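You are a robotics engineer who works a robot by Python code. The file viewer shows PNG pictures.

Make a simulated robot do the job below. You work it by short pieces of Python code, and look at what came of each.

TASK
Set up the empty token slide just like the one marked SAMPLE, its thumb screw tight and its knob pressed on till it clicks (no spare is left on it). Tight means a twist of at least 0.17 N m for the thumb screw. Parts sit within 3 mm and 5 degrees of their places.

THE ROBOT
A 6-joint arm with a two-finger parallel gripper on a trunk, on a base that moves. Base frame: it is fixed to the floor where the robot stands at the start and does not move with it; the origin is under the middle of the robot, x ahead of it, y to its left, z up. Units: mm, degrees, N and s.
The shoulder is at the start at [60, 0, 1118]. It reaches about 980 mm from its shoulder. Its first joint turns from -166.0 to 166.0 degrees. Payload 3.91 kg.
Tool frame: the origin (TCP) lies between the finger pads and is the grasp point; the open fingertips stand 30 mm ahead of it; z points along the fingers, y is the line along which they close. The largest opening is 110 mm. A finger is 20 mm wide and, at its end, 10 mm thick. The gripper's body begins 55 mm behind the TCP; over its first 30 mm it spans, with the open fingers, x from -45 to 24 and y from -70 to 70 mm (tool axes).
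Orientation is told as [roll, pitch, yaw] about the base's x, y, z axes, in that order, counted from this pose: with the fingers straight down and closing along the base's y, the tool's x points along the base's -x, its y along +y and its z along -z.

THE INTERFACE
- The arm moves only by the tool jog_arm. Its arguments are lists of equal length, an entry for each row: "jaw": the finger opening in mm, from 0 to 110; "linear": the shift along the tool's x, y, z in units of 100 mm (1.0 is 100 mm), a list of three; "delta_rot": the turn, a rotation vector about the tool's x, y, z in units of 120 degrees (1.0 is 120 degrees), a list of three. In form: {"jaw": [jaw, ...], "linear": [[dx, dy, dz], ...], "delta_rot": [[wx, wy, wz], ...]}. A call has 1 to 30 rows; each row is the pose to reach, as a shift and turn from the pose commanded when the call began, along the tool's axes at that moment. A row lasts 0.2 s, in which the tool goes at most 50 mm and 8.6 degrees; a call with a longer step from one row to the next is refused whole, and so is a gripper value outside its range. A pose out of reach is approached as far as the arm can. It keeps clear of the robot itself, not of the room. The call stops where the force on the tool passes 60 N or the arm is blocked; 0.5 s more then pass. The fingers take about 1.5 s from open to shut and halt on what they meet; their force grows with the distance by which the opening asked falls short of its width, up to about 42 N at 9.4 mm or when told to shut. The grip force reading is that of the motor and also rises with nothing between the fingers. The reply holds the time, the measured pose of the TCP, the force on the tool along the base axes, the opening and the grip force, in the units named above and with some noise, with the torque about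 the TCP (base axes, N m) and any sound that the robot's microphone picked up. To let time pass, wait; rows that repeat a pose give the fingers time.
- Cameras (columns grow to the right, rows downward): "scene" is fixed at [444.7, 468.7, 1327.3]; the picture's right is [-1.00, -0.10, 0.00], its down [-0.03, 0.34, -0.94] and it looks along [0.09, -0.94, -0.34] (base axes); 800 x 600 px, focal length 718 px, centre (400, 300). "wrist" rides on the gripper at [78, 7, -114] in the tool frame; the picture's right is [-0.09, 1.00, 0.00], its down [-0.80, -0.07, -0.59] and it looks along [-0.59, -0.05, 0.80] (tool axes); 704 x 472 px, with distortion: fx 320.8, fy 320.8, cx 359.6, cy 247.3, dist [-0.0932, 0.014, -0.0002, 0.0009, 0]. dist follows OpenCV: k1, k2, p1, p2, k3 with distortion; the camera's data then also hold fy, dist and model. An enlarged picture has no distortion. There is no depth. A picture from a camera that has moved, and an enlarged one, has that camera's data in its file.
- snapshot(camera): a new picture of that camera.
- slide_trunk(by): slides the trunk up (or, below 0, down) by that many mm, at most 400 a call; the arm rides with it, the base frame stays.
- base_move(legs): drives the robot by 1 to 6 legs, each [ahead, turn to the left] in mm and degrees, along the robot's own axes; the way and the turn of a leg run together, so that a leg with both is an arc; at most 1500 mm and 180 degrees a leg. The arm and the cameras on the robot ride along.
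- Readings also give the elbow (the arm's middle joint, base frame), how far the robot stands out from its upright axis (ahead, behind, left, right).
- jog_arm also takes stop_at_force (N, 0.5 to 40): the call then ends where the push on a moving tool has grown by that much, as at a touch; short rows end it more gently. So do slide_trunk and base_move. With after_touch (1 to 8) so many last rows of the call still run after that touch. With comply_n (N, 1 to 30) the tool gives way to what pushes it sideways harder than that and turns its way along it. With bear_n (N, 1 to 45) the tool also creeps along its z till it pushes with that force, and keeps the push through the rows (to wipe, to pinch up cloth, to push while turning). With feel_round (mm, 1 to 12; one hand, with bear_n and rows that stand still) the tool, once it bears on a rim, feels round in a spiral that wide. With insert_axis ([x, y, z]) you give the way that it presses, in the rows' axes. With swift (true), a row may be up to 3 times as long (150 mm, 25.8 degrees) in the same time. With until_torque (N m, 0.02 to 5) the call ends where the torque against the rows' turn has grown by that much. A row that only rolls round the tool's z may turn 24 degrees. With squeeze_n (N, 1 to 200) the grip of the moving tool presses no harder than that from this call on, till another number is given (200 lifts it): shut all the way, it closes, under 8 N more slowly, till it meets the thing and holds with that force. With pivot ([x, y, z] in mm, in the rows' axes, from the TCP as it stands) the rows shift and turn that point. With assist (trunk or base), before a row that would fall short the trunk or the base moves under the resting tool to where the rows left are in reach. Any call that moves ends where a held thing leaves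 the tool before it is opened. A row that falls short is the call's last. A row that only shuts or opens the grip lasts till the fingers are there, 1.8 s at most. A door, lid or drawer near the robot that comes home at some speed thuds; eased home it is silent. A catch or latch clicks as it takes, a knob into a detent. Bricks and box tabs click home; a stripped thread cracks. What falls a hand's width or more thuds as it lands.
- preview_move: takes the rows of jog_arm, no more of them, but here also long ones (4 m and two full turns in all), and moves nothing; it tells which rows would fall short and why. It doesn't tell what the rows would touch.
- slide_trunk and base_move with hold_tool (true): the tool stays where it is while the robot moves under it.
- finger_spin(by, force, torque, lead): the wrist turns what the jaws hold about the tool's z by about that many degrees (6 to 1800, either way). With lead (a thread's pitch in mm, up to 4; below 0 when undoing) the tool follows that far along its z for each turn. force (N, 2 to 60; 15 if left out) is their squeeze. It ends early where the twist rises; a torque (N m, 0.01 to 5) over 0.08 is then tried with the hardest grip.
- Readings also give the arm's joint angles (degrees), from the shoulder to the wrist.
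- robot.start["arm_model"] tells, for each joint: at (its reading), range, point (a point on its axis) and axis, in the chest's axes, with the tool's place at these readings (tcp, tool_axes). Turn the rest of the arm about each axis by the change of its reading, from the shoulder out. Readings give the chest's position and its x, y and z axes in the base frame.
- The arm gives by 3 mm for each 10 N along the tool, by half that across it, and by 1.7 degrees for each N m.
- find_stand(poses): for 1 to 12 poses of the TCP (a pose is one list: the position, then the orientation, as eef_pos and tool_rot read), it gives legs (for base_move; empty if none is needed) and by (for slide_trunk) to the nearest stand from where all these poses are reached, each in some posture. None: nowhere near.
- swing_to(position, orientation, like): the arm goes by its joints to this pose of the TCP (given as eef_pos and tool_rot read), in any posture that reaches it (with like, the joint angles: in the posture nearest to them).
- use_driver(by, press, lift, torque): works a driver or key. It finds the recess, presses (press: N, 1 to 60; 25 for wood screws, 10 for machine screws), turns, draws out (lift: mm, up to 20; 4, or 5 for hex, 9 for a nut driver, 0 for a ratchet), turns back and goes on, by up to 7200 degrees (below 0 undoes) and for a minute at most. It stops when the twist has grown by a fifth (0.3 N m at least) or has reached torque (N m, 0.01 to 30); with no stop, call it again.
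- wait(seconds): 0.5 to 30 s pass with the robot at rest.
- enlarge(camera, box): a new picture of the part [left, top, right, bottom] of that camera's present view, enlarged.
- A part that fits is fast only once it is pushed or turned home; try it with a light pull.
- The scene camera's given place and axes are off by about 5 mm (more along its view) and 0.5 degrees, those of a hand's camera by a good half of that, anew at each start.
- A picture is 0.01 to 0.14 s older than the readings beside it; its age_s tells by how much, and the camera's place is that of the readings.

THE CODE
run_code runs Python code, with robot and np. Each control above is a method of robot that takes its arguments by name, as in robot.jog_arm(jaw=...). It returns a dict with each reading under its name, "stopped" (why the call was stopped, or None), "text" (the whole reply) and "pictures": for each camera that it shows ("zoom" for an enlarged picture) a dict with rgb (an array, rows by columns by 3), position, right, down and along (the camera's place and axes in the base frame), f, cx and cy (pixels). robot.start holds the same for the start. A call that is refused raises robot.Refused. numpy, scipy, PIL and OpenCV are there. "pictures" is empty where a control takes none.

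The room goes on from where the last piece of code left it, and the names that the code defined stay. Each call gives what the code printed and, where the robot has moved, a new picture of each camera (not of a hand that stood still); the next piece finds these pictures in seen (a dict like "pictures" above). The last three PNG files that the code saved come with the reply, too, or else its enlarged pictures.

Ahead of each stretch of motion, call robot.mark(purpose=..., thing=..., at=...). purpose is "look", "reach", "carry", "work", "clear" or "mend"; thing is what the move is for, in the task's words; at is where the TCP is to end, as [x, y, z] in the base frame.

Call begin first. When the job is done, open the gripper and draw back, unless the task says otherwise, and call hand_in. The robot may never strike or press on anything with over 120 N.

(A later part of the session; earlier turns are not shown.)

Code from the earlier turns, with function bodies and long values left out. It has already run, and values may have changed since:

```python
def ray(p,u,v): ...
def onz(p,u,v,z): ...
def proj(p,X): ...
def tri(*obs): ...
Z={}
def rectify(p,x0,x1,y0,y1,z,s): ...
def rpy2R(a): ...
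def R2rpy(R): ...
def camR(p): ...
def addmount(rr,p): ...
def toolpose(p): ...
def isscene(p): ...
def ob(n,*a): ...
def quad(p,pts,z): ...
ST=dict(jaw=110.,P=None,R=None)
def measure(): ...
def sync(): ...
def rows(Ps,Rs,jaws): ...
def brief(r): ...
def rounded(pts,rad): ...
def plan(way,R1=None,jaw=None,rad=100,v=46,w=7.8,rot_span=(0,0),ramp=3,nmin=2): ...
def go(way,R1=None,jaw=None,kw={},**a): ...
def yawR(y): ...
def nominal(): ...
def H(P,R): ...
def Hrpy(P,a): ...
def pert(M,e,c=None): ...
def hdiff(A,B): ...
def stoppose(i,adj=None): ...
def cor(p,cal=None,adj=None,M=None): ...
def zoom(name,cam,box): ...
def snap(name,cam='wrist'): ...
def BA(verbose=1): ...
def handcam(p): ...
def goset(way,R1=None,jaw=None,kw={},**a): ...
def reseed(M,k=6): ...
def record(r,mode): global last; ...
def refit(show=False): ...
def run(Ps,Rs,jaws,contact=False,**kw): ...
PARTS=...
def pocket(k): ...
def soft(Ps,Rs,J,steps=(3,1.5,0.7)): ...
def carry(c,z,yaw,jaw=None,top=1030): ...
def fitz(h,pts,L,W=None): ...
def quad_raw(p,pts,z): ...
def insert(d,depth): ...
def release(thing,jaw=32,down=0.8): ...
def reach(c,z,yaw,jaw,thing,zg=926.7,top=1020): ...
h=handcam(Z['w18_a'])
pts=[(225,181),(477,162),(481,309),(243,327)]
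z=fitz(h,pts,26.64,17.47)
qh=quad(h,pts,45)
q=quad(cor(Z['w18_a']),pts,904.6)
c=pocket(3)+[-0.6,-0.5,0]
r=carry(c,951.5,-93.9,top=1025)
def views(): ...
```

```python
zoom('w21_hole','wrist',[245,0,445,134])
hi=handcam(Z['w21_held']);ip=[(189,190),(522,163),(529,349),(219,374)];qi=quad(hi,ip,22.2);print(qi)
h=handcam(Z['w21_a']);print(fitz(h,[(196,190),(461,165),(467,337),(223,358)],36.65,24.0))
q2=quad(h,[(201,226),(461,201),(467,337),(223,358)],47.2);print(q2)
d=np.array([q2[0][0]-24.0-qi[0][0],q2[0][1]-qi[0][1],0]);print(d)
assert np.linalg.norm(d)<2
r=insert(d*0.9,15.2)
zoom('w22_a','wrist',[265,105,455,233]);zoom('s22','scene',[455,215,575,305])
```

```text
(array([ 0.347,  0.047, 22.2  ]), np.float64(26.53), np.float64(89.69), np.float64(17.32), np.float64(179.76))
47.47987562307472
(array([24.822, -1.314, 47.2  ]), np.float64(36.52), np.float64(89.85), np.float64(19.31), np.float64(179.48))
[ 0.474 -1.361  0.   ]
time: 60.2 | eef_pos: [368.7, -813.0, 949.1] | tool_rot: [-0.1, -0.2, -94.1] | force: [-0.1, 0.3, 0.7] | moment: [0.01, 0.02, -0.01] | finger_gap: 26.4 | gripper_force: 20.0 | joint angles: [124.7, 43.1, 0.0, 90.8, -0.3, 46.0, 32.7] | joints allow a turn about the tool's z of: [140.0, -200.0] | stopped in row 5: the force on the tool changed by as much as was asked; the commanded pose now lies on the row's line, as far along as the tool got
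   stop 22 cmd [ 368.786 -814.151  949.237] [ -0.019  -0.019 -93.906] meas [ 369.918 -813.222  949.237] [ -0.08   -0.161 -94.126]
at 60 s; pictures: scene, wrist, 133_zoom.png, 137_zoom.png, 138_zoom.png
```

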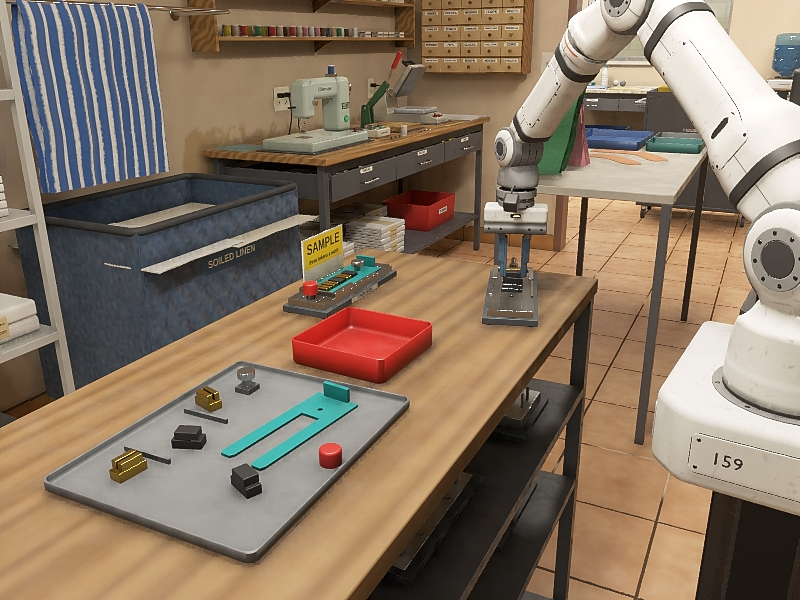

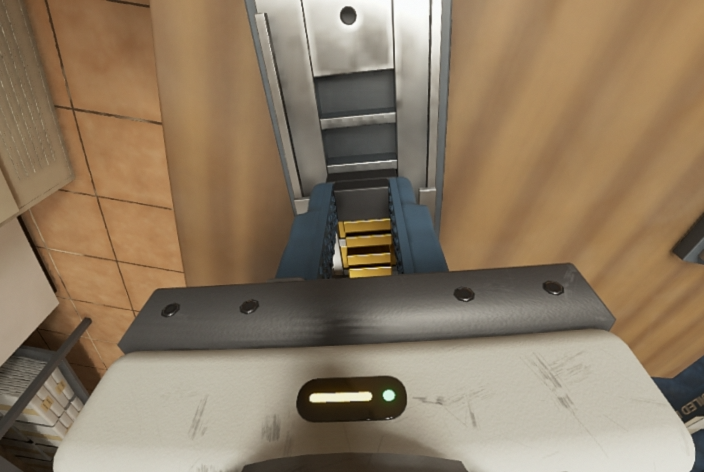

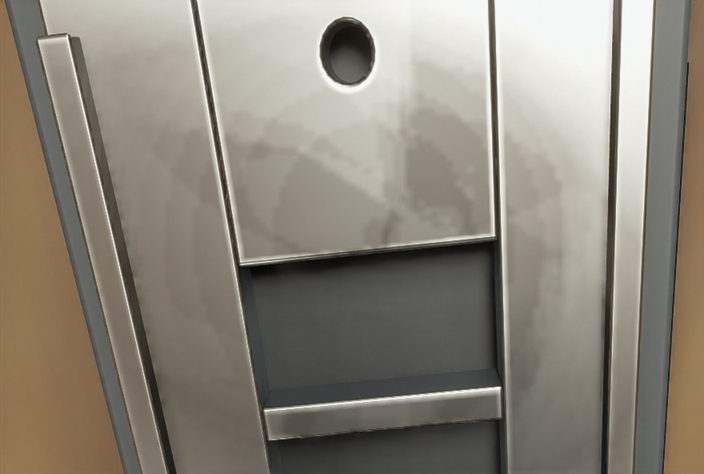

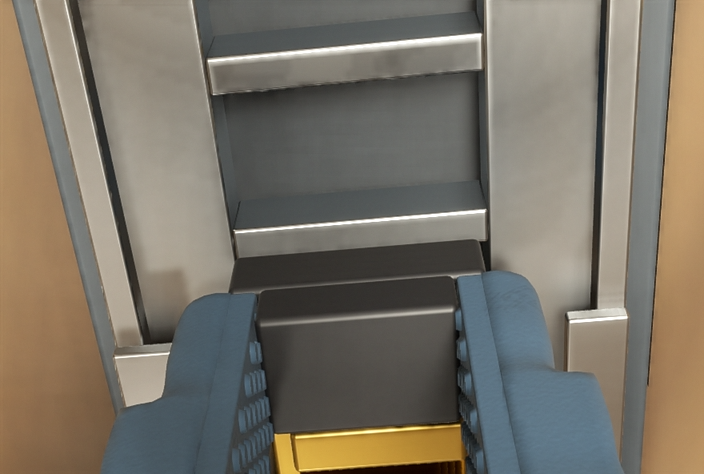

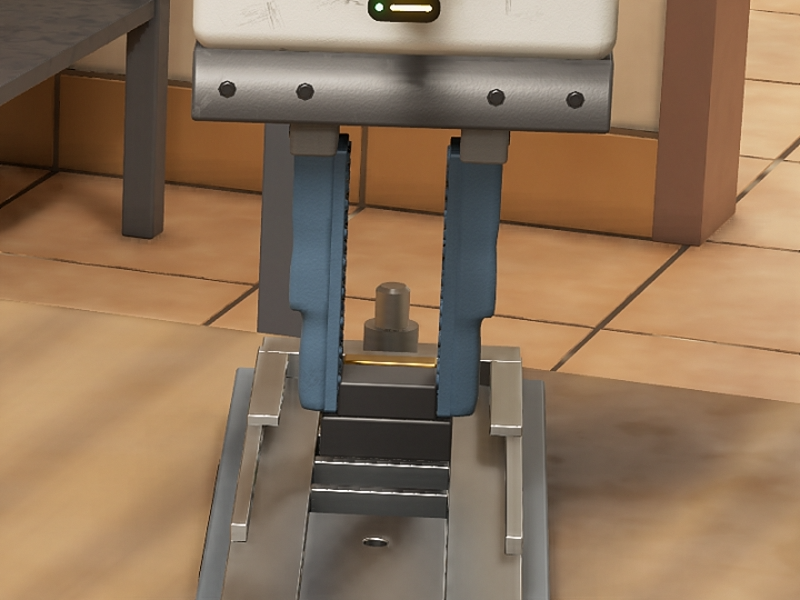

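```python
h=handcam(Z['w22_a']);print(fitz(h,[(207,59),(483,33),(487,209),(234,231)],36.65,24.0))
q2=quad(h,[(212,96),(483,70),(487,209),(234,231)],44.3);print(q2)
print(onz(h,236,258,44.2),onz(h,481,238,44.2))
d=np.array([q2[0][0]-24.0-qi[0][0],q2[0][1]-qi[0][1],0]);print(d)
assert np.linalg.norm(d)<2
g=ST['P']+ST['R']@d*0.9
Ps=[g+[0,0,-k] for k in (-0.3,-0.1,0.6,1.8,4,7,10,12,12.8)]
r=run(Ps,[ST['R']]*len(Ps),[0]*len(Ps),stop_at_force=5,contact=True)
zoom('w23_a','wrist',[265,105,455,233]);zoom('s23','scene',[455,215,575,305])
```

```text
44.03069130090977
(array([22.799,  0.82 , 44.3  ]), np.float64(36.71), np.float64(89.76), np.float64(19.3), np.float64(179.6))
[  8.967 -17.799  44.2  ] [ 8.94  18.294 44.2  ]
[-1.548  0.773  0.   ]
time: 62.4 | eef_pos: [369.0, -815.3, 937.3] | tool_rot: [-0.1, -0.2, -94.1] | force: [-0.1, 0.0, -0.2] | moment: [-0.02, -0.01, -0.01] | finger_gap: 26.4 | gripper_force: 20.0 | joint angles: [124.7, 44.3, 0.0, 90.6, -0.3, 44.9, 32.7] | joints allow a turn about the tool's z of: [140.0, -200.0]
   stop 23 cmd [ 369.385 -815.589  936.437] [ -0.019  -0.019 -93.906] meas [ 369.474 -814.92   937.253] [ -0.093  -0.208 -94.096]
at 62 s; pictures: scene, wrist, 142_zoom.png, 143_zoom.png
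```

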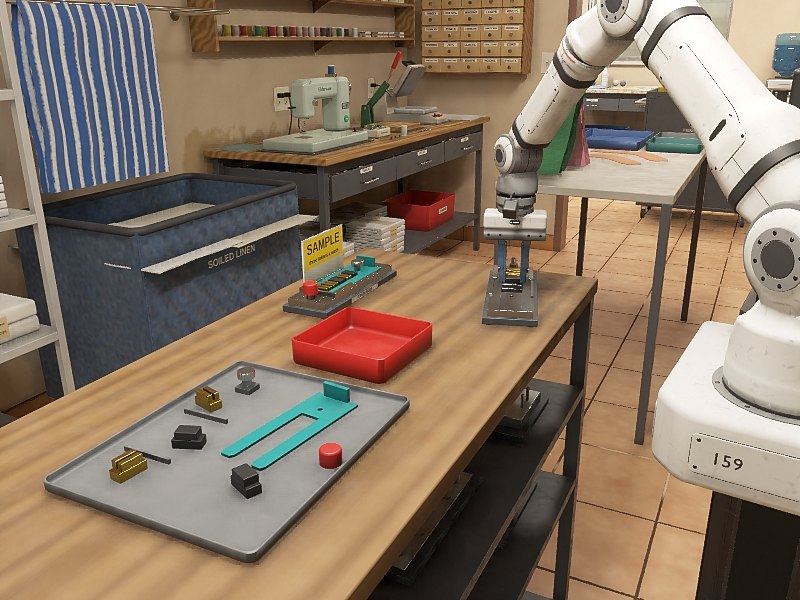

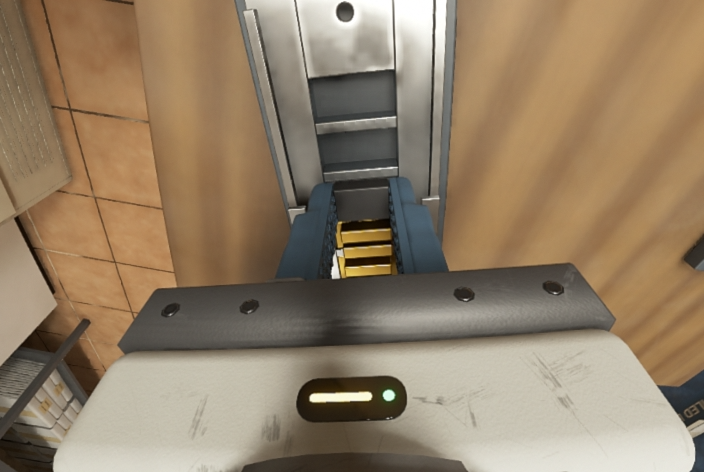

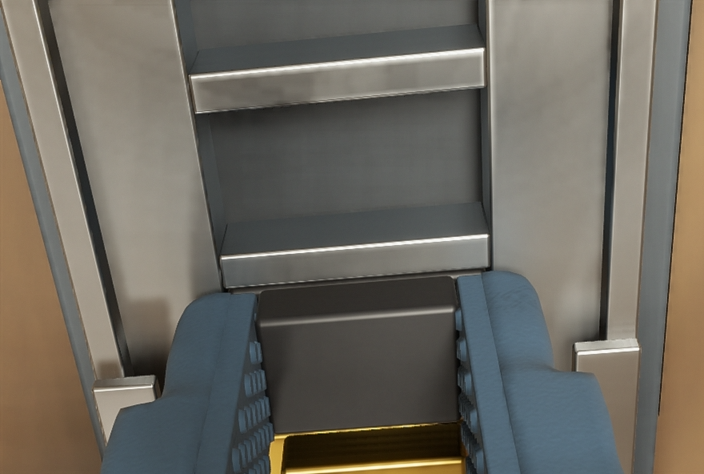

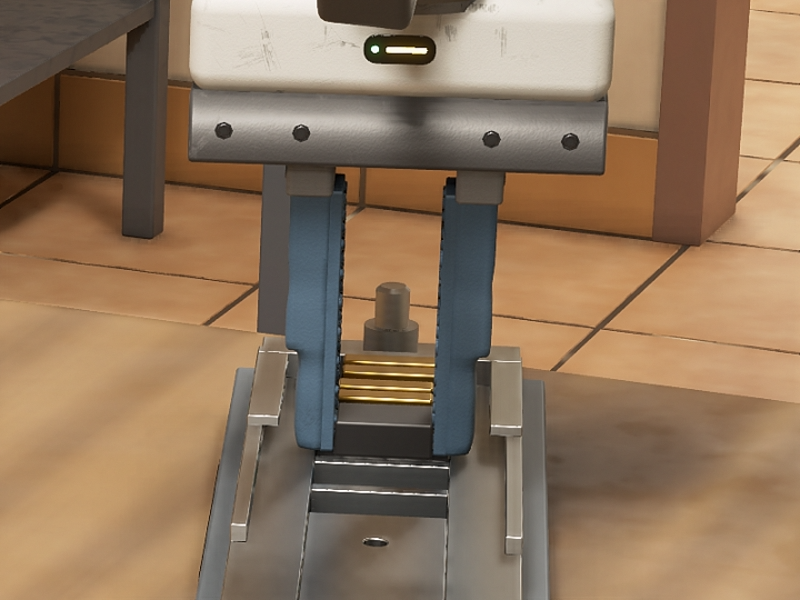

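```python
release('first black blank insert',down=0.4)
zoom('w24_a','wrist',[265,95,455,223]);zoom('w24_hole','wrist',[245,0,445,134])
r=reach([783.4,-335.6],950,-126.2,38,'third brass token insert')
snap('W25');zoom('w25_a','wrist',[295,135,435,229]);zoom('w25_b','wrist',[230,190,380,290])
```

```text
time: 64.2 | eef_pos: [371.9, -817.2, 965.0] | tool_rot: [-0.1, -0.2, -94.1] | force: [0.6, 0.4, -0.8] | moment: [0.01, 0.0, 0.02] | finger_gap: 31.9 | gripper_force: 0.0 | joint angles: [124.7, 42.1, 0.0, 89.9, -0.3, 47.8, 32.7] | joints allow a turn about the tool's z of: [140.0, -200.0]
   stop 24 cmd [ 369.912 -815.713  964.341] [ -0.031  -0.049 -93.939] meas [ 372.265 -816.271  963.92 ] [ -0.058  -0.151 -94.05 ]
time: 68.5 | eef_pos: [783.2, -335.4, 948.7] | tool_rot: [0.1, -0.4, -125.9] | force: [0.1, -0.7, 0.6] | moment: [0.02, 0.01, 0.0] | finger_gap: 38.0 | gripper_force: 0.1 | joint angles: [66.8, 57.4, 0.0, 62.0, -0.2, 60.8, 122.4] | joints allow a turn about the tool's z of: [50.0, -290.0]
   stop 25 cmd [ 783.3   -335.481  948.836] [  -0.001   -0.086 -126.174] meas [ 783.649 -335.789  947.809] [   0.019   -0.35  -125.894]
at 68 s; pictures: scene, wrist, 148_zoom.png, 152_zoom.png, 153_zoom.png
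```

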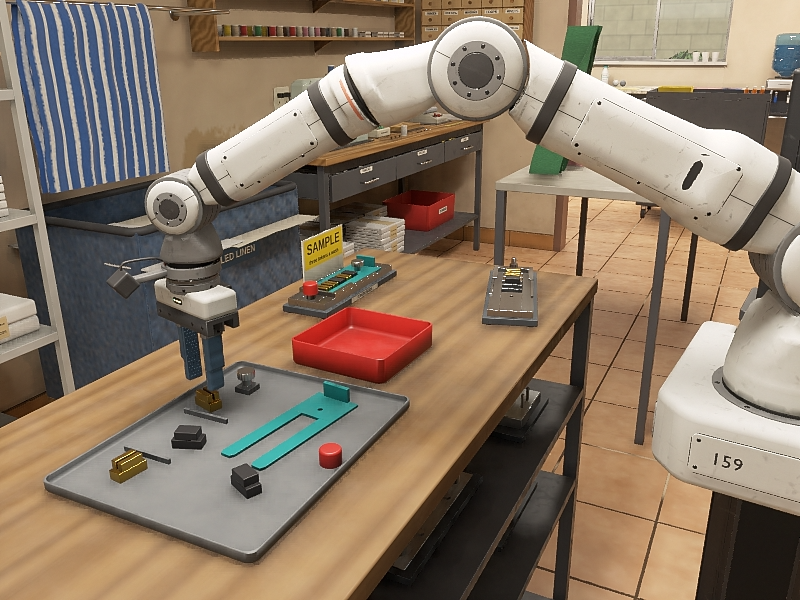

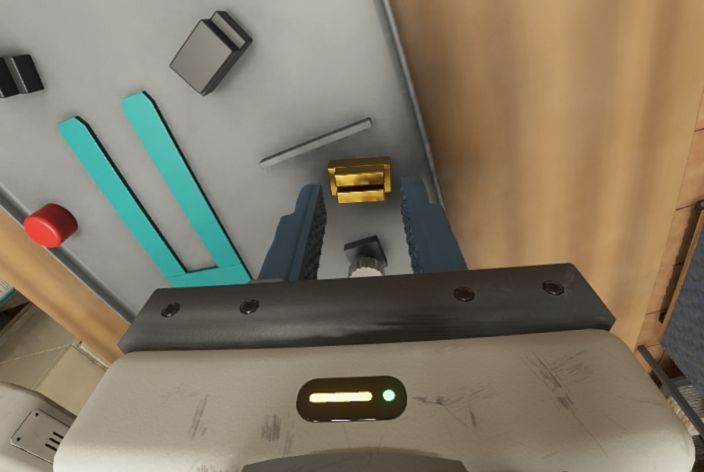

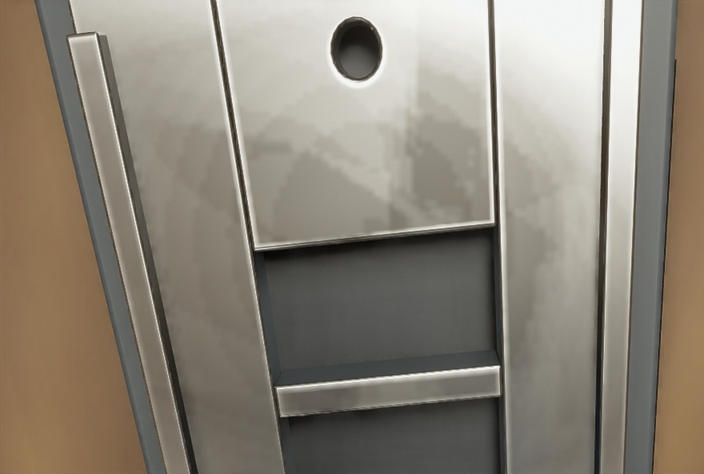

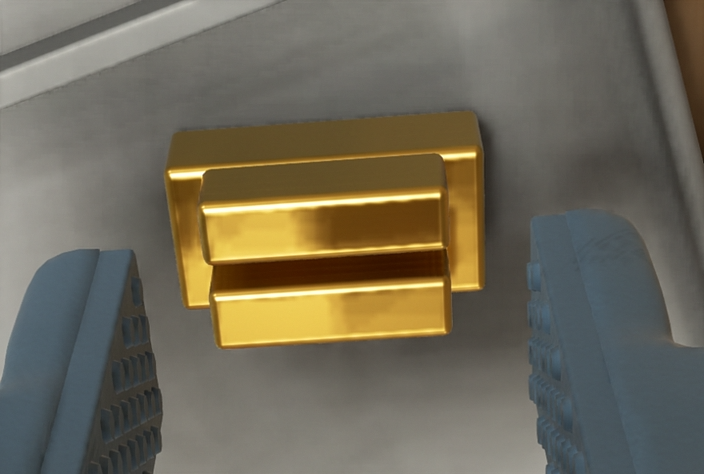

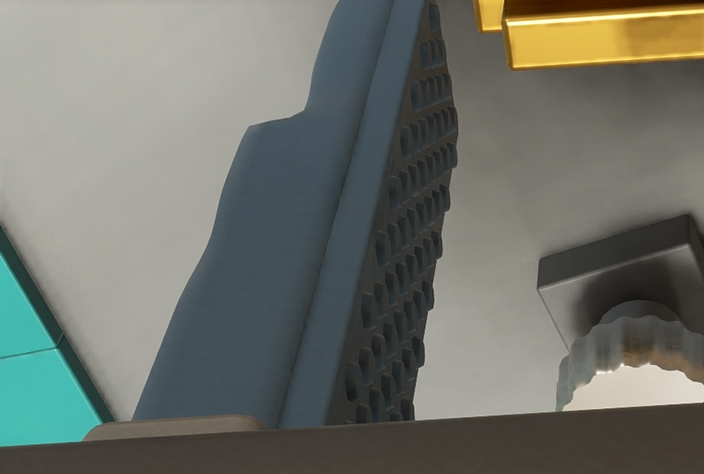

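```python
zoom('w25_k2','wrist',[140,0,290,105])
h=handcam(Z['w25_a']);pts=[(200,205),(447,189),(453,333),(217,350)]
z=fitz(h,pts,26.64,17.47);print(z);qh=quad(h,pts,43.8);print(qh)
q=quad(cor(Z['w25_a']),pts,904.6);print(q)
c=ST['P']+ST['R']@[qh[0][0]*0.6,qh[0][1]*0.6,0]
r=go([[c[0],c[1],938],[c[0],c[1],926.9]],yawR(q[2]-90),38,v=12,rad=8,ramp=1,rot_span=(0,8))
zoom('w26_a','wrist',[302,160,419,239])
```

```text
43.49136521990562
(array([-1.123, -1.2  , 43.8  ]), np.float64(26.7), np.float64(90.66), np.float64(17.49), np.float64(-179.11))
(array([ 781.485, -335.894,  904.6  ]), np.float64(26.77), np.float64(-36.83), np.float64(17.55), np.float64(-127.07))
time: 69.4 | eef_pos: [782.4, -335.6, 927.6] | tool_rot: [0.0, 0.1, -126.7] | force: [-0.2, 0.6, -0.2] | moment: [0.04, 0.0, -0.03] | finger_gap: 38.0 | gripper_force: 0.1 | joint angles: [66.9, 58.5, 0.0, 63.0, 0.1, 58.4, 122.9] | joints allow a turn about the tool's z of: [50.0, -290.0]
   stop 26 cmd [ 782.281 -335.548  927.047] [   0.006    0.012 -126.818] meas [ 782.412 -335.634  927.183] [   0.032    0.06  -126.707]
at 69 s; pictures: scene, wrist, 155_zoom.png, 158_zoom.png
```

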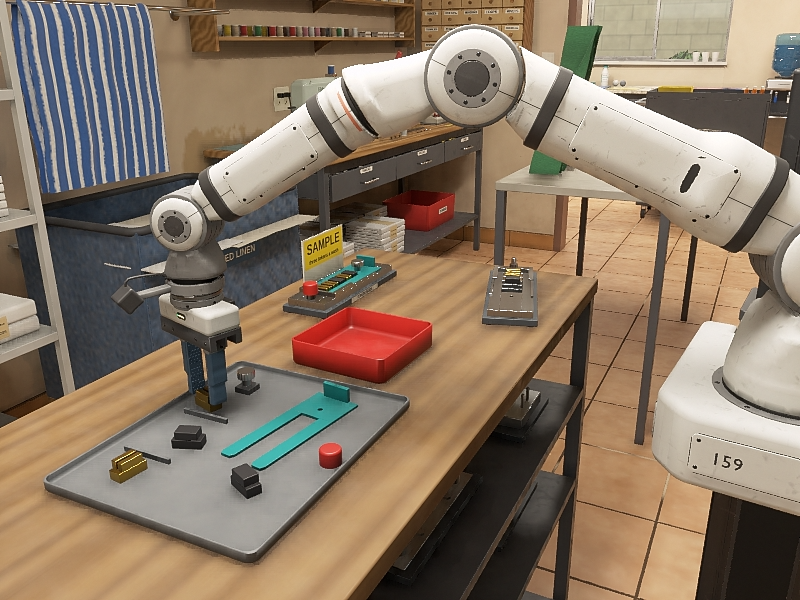

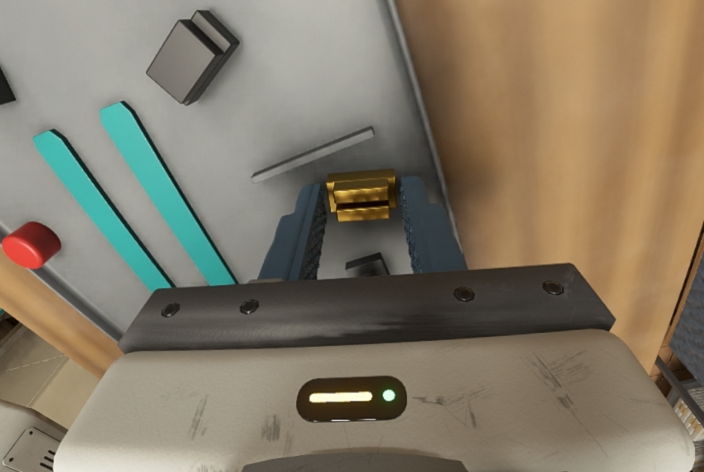

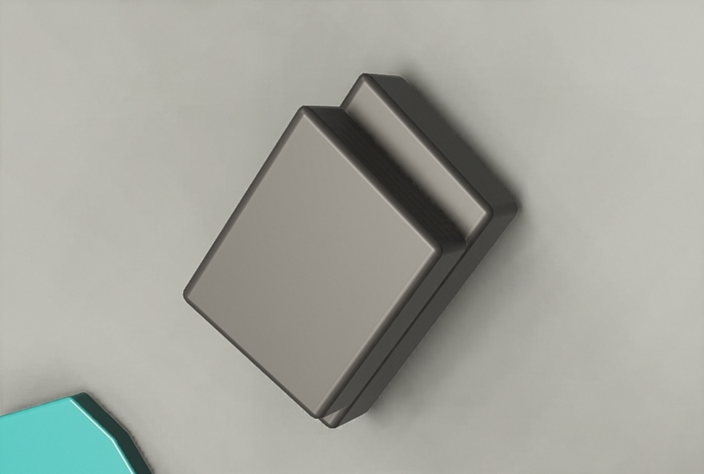

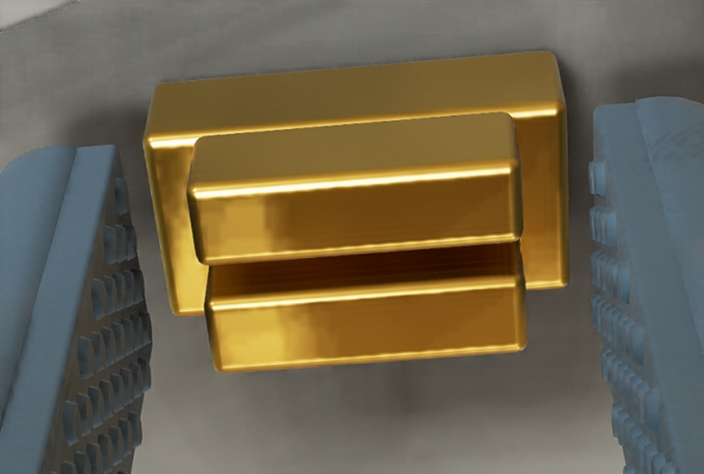

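```python
r=run([ST['P']],[ST['R']],[0],squeeze_n=20)
assert 25.5<r['finger_gap']<28
c=pocket(4)+[-0.6,-0.4,0]
robot.mark(purpose='carry',thing='third brass token insert',at=[c[0],c[1],936.5])
r=carry(c,950.7,-93.9,top=1025)
views()
```

```text
time: 70.7 | eef_pos: [782.5, -335.8, 928.1] | tool_rot: [0.0, 0.1, -126.7] | force: [0.1, -0.4, 0.2] | mean force: [0.11, 0.11, 0.51] | moment: [0.0, 0.02, -0.01] | finger_gap: 26.8 | gripper_force: 20.7 | joint angles: [66.9, 58.6, 0.0, 62.9, 0.1, 58.6, 122.9] | joints allow a turn about the tool's z of: [50.0, -290.0]
   stop 27 cmd [ 782.33  -335.593  927.326] [   0.001    0.03  -126.815] meas [ 782.618 -335.938  928.127] [  -0.024    0.069 -126.722]
time: 75.4 | eef_pos: [370.9, -789.3, 951.2] | tool_rot: [0.1, -0.1, -94.1] | force: [1.1, 0.4, -0.4] | moment: [-0.02, -0.01, 0.02] | finger_gap: 26.8 | gripper_force: 20.4 | joint angles: [123.5, 40.7, 0.0, 95.4, 0.1, 43.8, 33.6] | joints allow a turn about the tool's z of: [140.0, -200.0]
   stop 28 cmd [ 371.403 -790.294  950.597] [  0.014  -0.007 -93.914] meas [ 371.404 -789.516  949.518] [  0.089  -0.067 -94.02 ]
at 75 s; pictures: scene, wrist, 164_zoom.png, 165_zoom.png, 166_zoom.png
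```

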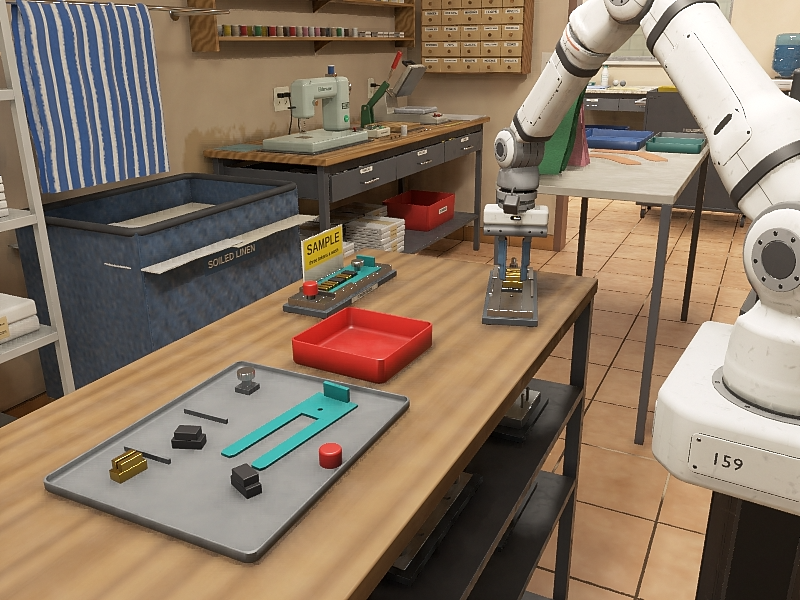

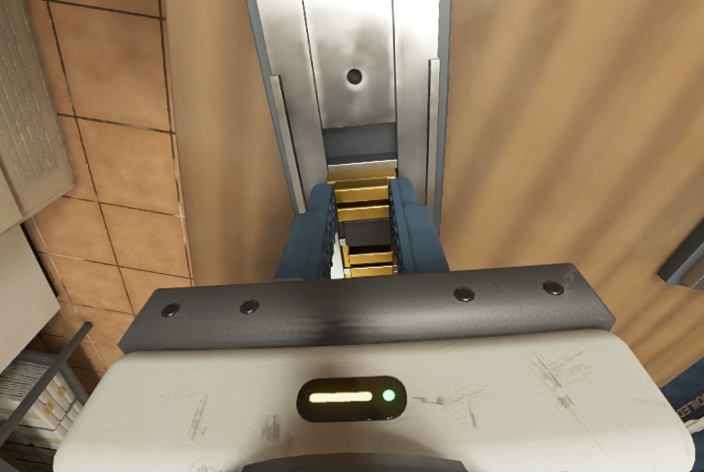

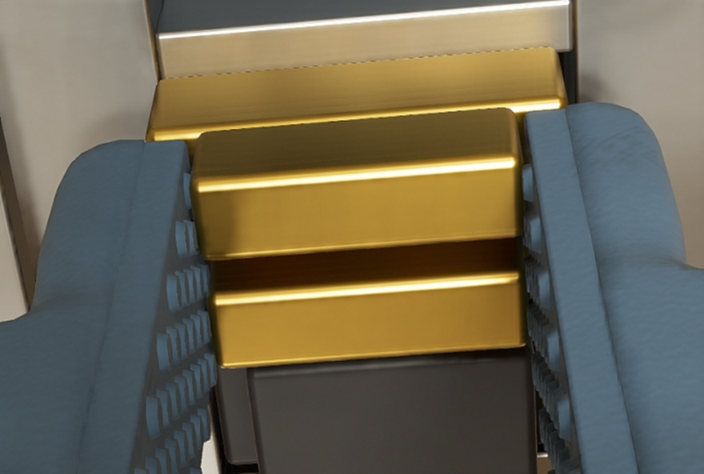

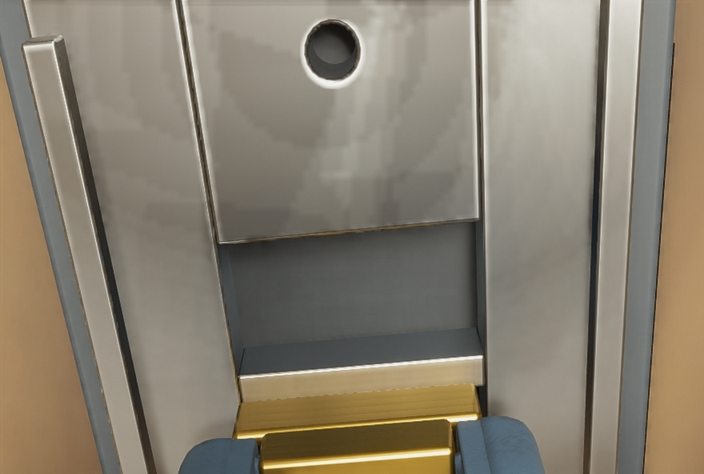

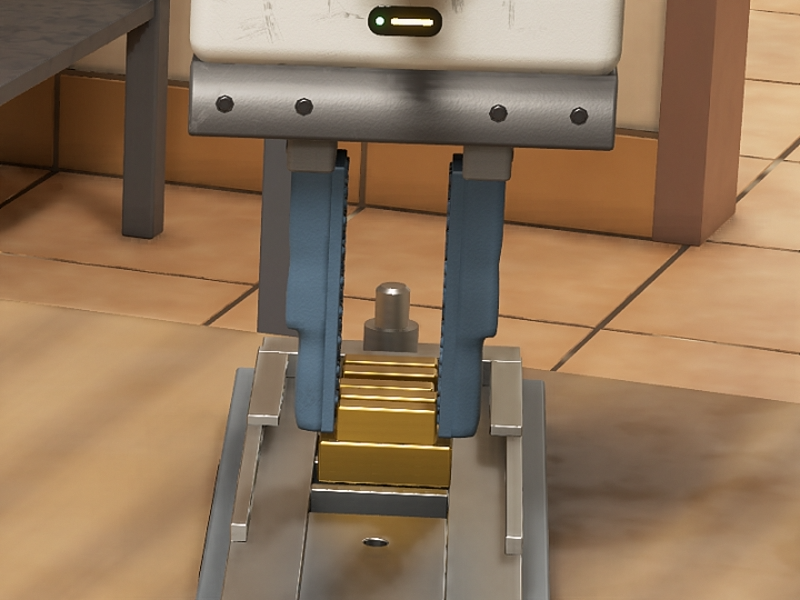

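```python
hi=handcam(Z['w28_held']);ip=[(191,186),(521,160),(528,346),(220,369)];qi=quad(hi,ip,22.9);print(qi)
h=handcam(Z['w28_a']);pp=[(217,245),(481,221),(484,355),(238,376)];print(fitz(h,pp,36.65,19.3))
q2=quad(h,pp,45.8);print(q2)
d=np.array([q2[0][0]-24.0-qi[0][0],q2[0][1]-qi[0][1],0]);print(d)
assert np.linalg.norm(d)<2.3
g=ST['P']+ST['R']@d*0.75
Ps=[g+[0,0,-k] for k in (0.1,0.6,1.4,2.6,5,8,11,13,13.8)]
r=run(Ps,[ST['R']]*len(Ps),[0]*len(Ps),stop_at_force=5,contact=True)
zoom('w29_a','wrist',[265,105,455,233]);zoom('s29','scene',[455,215,575,305])
```

```text
(array([ 0.31 ,  0.069, 22.9  ]), np.float64(26.41), np.float64(89.97), np.float64(17.32), np.float64(179.86))
44.75130019538743
(array([22.375,  0.935, 45.8  ]), np.float64(36.96), np.float64(89.95), np.float64(19.3), np.float64(179.83))
[-1.935  0.865  0.   ]
time: 78.1 | eef_pos: [371.4, -791.7, 936.7] | tool_rot: [0.1, -0.1, -94.1] | force: [0.3, 0.8, 0.4] | moment: [0.05, 0.02, 0.0] | finger_gap: 26.8 | gripper_force: 20.9 | joint angles: [123.6, 42.1, 0.0, 95.0, 0.1, 42.8, 33.5] | joints allow a turn about the tool's z of: [140.0, -200.0] | stopped in row 9: the force on the tool changed by as much as was asked; the commanded pose now lies on the row's line, as far along as the tool got
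   stop 29 cmd [ 371.952 -791.786  936.804] [  0.014  -0.007 -93.914] meas [ 371.814 -792.097  936.804] [  0.147  -0.061 -94.098]
at 78 s; pictures: scene, wrist, 171_zoom.png, 172_zoom.png
```

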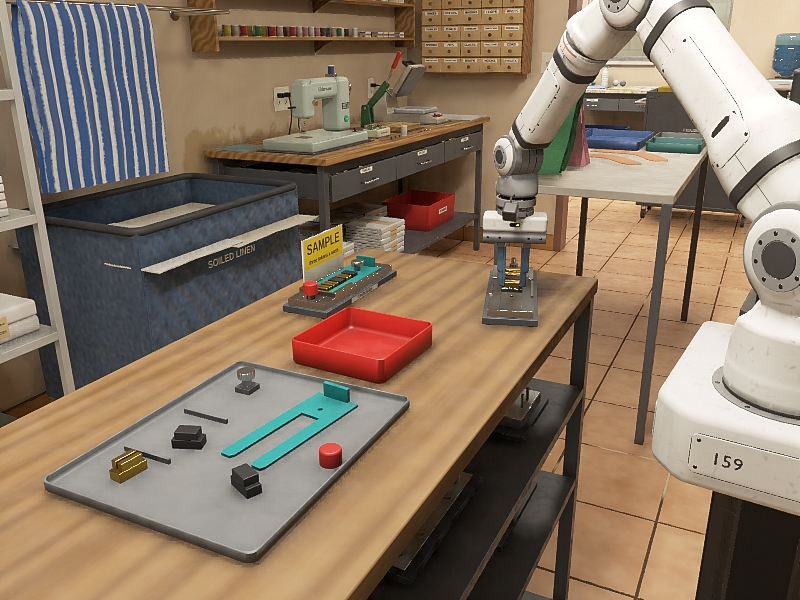

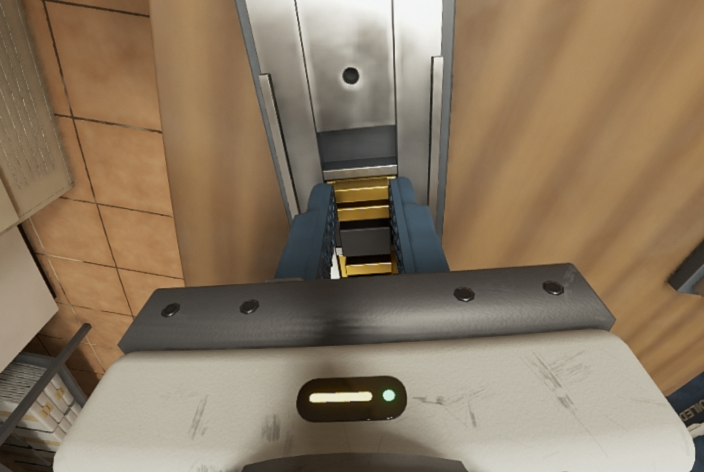

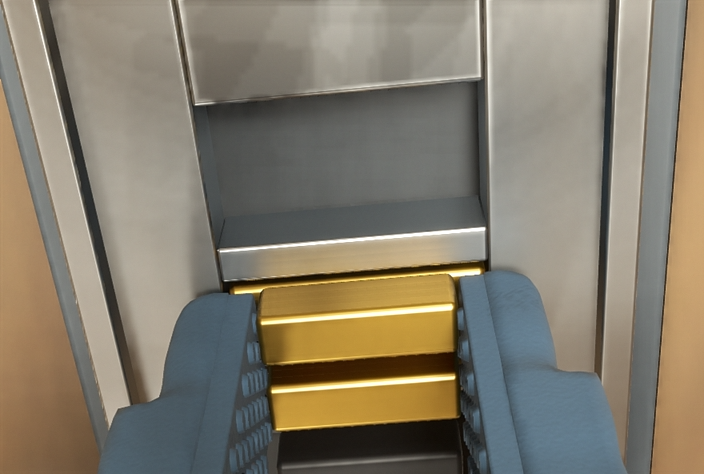

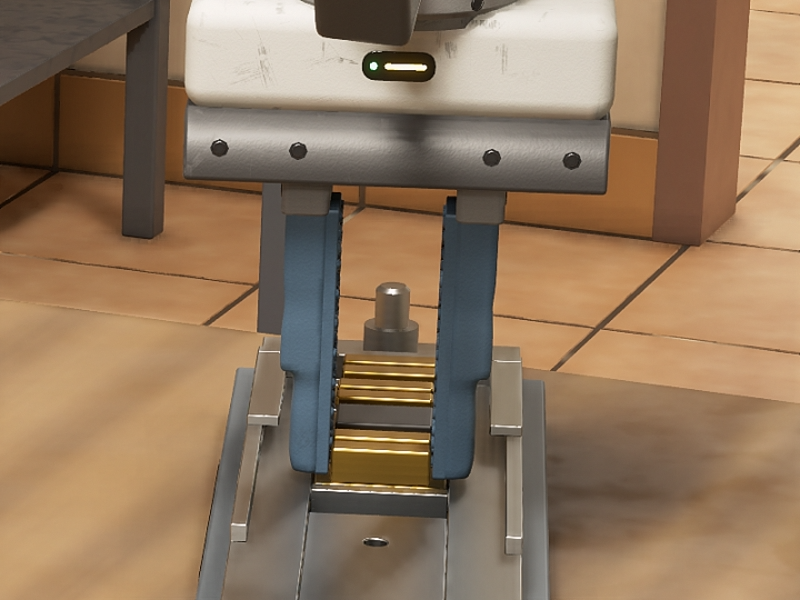

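```python
q=quad(cor(Z['w25_k2']),[(181,296),(303,103),(441,252),(318,421)],904.6);print(q)
def release(thing,jaw=32,down=0):
    p0=ST['P'].copy()
    robot.mark(purpose='clear',thing=thing,at=[float(p0[0]),float(p0[1]),float(p0[2]+28)])
    q=p0-[0,0,down];Ps=[q,p0+[0,0,5],p0+[0,0,16],p0+[0,0,28]];J=[jaw]*4
    if down: Ps=[q]+Ps;J=[0]+J
    return run(Ps,[ST['R']]*len(Ps),J)
release('third brass token insert')
zoom('w30_a','wrist',[255,45,465,225])
r=reach([771.2,-239.8],950,-90,38,'second black blank insert')
snap('W31');zoom('w31_a','wrist',[295,135,435,229])
```

```text
(array([ 770.335, -238.924,  904.6  ]), np.float64(26.61), np.float64(0.56), np.float64(17.81), np.float64(-90.14))
time: 79.6 | eef_pos: [370.5, -790.5, 965.4] | tool_rot: [0.1, -0.1, -94.1] | force: [0.0, -0.2, 0.0] | moment: [-0.04, -0.02, 0.0] | finger_gap: 31.6 | gripper_force: 0.0 | joint angles: [123.5, 39.6, 0.0, 94.8, 0.1, 45.6, 33.6] | joints allow a turn about the tool's z of: [140.0, -200.0]
   stop 30 cmd [ 371.823 -791.477  964.834] [  0.043  -0.026 -93.951] meas [ 371.372 -790.487  964.931] [  0.133  -0.079 -94.07 ]
time: 84.0 | eef_pos: [770.6, -239.4, 952.1] | tool_rot: [0.0, 0.0, -89.9] | force: [-0.5, -0.8, -0.9] | moment: [-0.01, -0.01, -0.02] | finger_gap: 37.6 | gripper_force: 0.0 | joint angles: [58.9, 54.9, 0.0, 66.3, 0.0, 58.8, 94.1] | joints allow a turn about the tool's z of: [70.0, -260.0]
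   stop 31 cmd [ 770.794 -239.394  950.495] [  0.01    0.022 -89.962] meas [ 770.64  -238.773  951.519] [ -0.039  -0.011 -89.937]
at 84 s; pictures: scene, wrist, 176_zoom.png, 180_zoom.png
```

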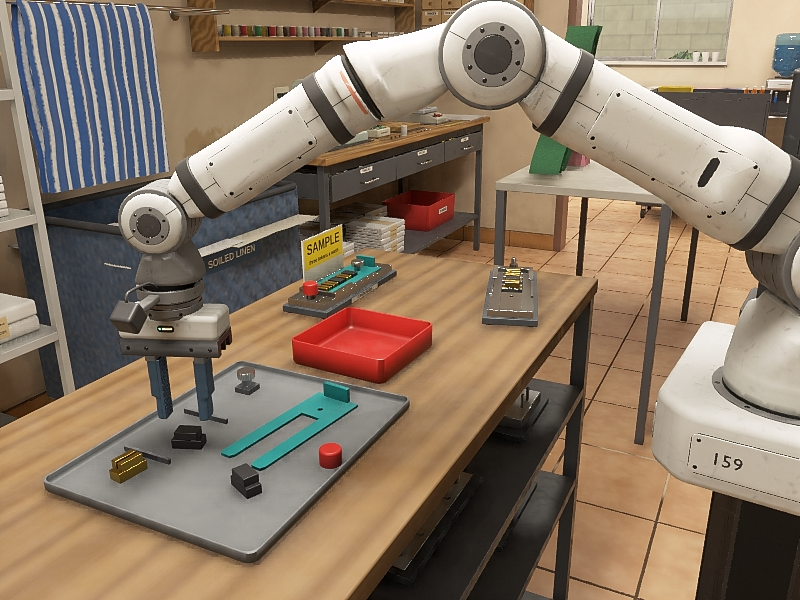

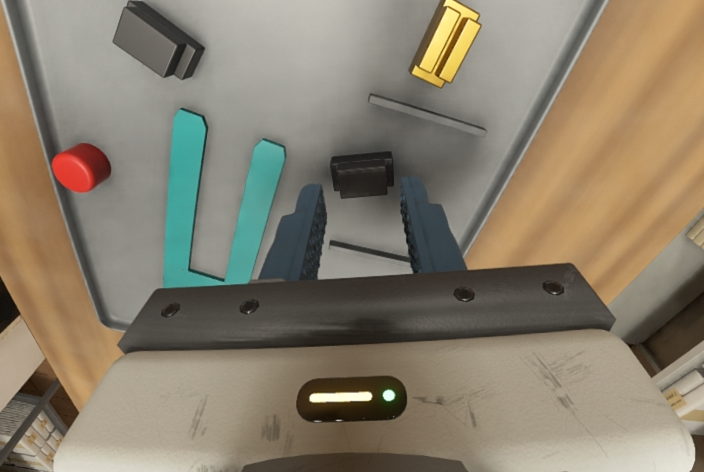

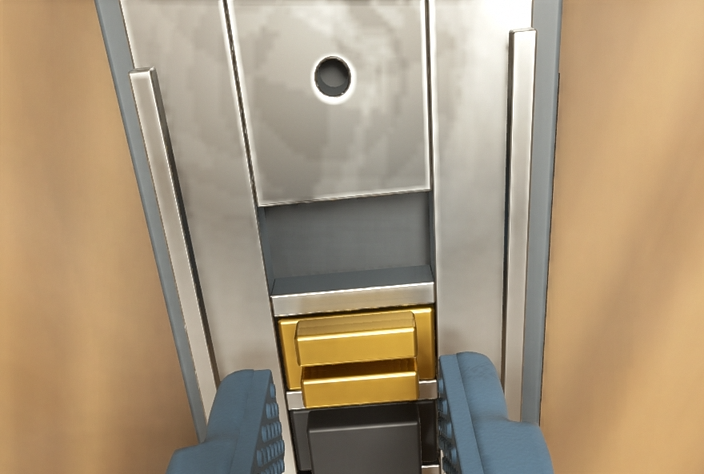

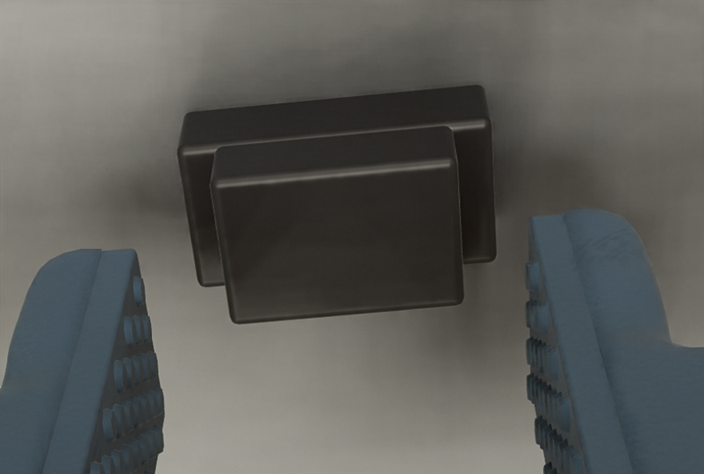

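```python
zoom('w31_tips','wrist',[150,95,300,196]);zoom('w31_knob','wrist',[25,128,142,207])
h=handcam(Z['w31_a']);pts=[(210,182),(458,158),(465,303),(232,325)]
z=fitz(h,pts,26.64,17.47);print(z);qh=quad(h,pts,46);print(qh)
q=quad(cor(Z['w31_a']),pts,904.6);print(q)
c=ST['P']+ST['R']@[qh[0][0]*0.6,qh[0][1]*0.6,0]
r=go([[c[0],c[1],938],[c[0],c[1],926.7]],yawR(q[2]-90),38,v=12,rad=8,ramp=1,rot_span=(0,8))
zoom('w32_a','wrist',[302,160,419,239])
```

```text
46.158641837658564
(array([ 0.979,  0.297, 46.   ]), np.float64(26.7), np.float64(89.05), np.float64(17.32), np.float64(179.45))
(array([ 771.102, -238.349,  904.6  ]), np.float64(26.69), np.float64(0.99), np.float64(17.3), np.float64(-89.41))
time: 85.1 | eef_pos: [771.3, -238.0, 928.8] | tool_rot: [-0.2, 0.0, -89.0] | force: [0.1, 0.3, 0.8] | moment: [0.02, 0.04, -0.01] | finger_gap: 37.6 | gripper_force: 0.1 | joint angles: [58.8, 57.0, 0.0, 66.1, 0.0, 57.0, 93.4] | joints allow a turn about the tool's z of: [80.0, -260.0]
   stop 32 cmd [ 771.243 -238.859  927.083] [ -0.006   0.022 -89.025] meas [ 772.266 -238.714  928.429] [ -0.143   0.019 -89.022]
at 85 s; pictures: scene, wrist, 182_zoom.png, 183_zoom.png, 186_zoom.png
```

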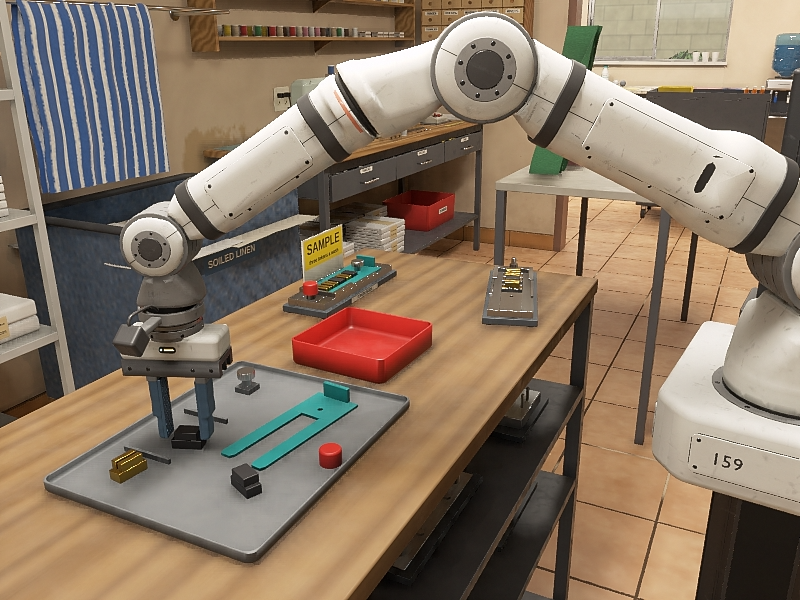

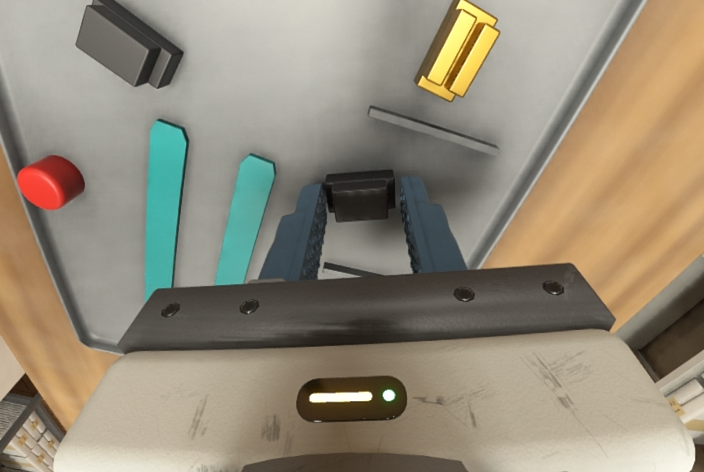

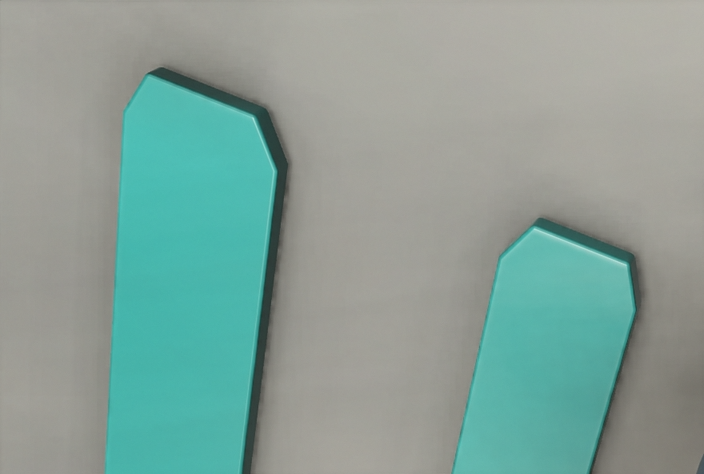

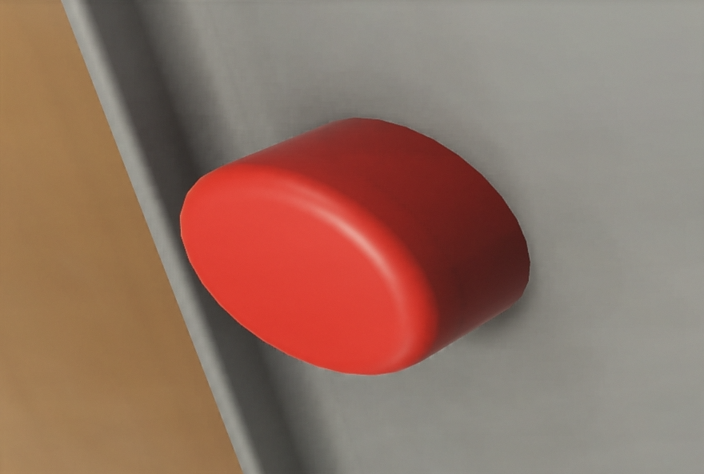

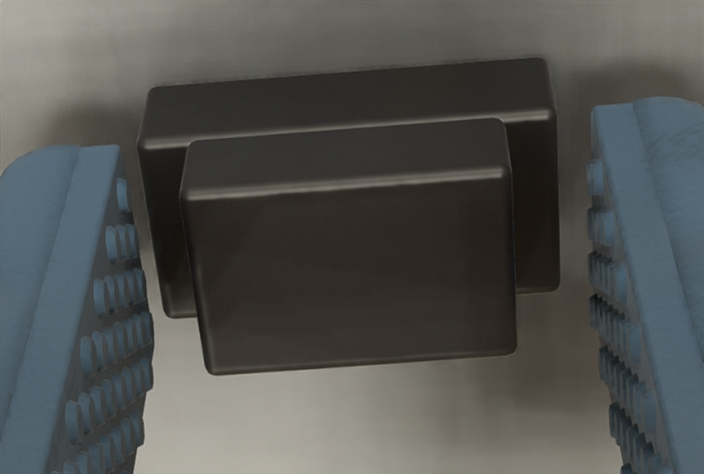

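```python
r=run([ST['P']],[ST['R']],[0],squeeze_n=20)
assert 25.5<r['finger_gap']<28
c=pocket(5)+[-0.4,-0.7,0]
robot.mark(purpose='carry',thing='second black blank insert',at=[c[0],c[1],936.5])
r=carry(c,951.2,-93.9,top=1025)
views()
```

```text
time: 86.5 | eef_pos: [771.3, -238.2, 927.8] | tool_rot: [-0.2, 0.0, -89.0] | force: [-0.5, 0.0, 0.9] | mean force: [0.02, 0.02, 0.22] | moment: [0.0, 0.0, 0.01] | finger_gap: 26.2 | gripper_force: 20.1 | joint angles: [58.8, 56.9, 0.0, 66.1, 0.0, 57.0, 93.5] | joints allow a turn about the tool's z of: [80.0, -260.0]
   stop 33 cmd [ 771.356 -238.81   927.275] [ -0.012   0.031 -89.03 ] meas [ 771.882 -238.447  928.251] [ -0.124   0.001 -89.039]
time: 91.5 | eef_pos: [372.5, -767.0, 951.2] | tool_rot: [-0.4, 0.1, -93.9] | force: [-0.2, -0.7, -0.3] | moment: [-0.03, 0.0, 0.01] | finger_gap: 25.9 | gripper_force: 19.8 | joint angles: [122.1, 38.9, 0.0, 98.9, -0.3, 42.5, 35.1] | joints allow a turn about the tool's z of: [130.0, -200.0]
   stop 34 cmd [ 373.269 -766.908  951.183] [ -0.028   0.011 -93.896] meas [ 373.057 -767.558  950.911] [ -0.347   0.055 -93.868]
at 92 s; pictures: scene, wrist, 192_zoom.png, 193_zoom.png, 194_zoom.png
```

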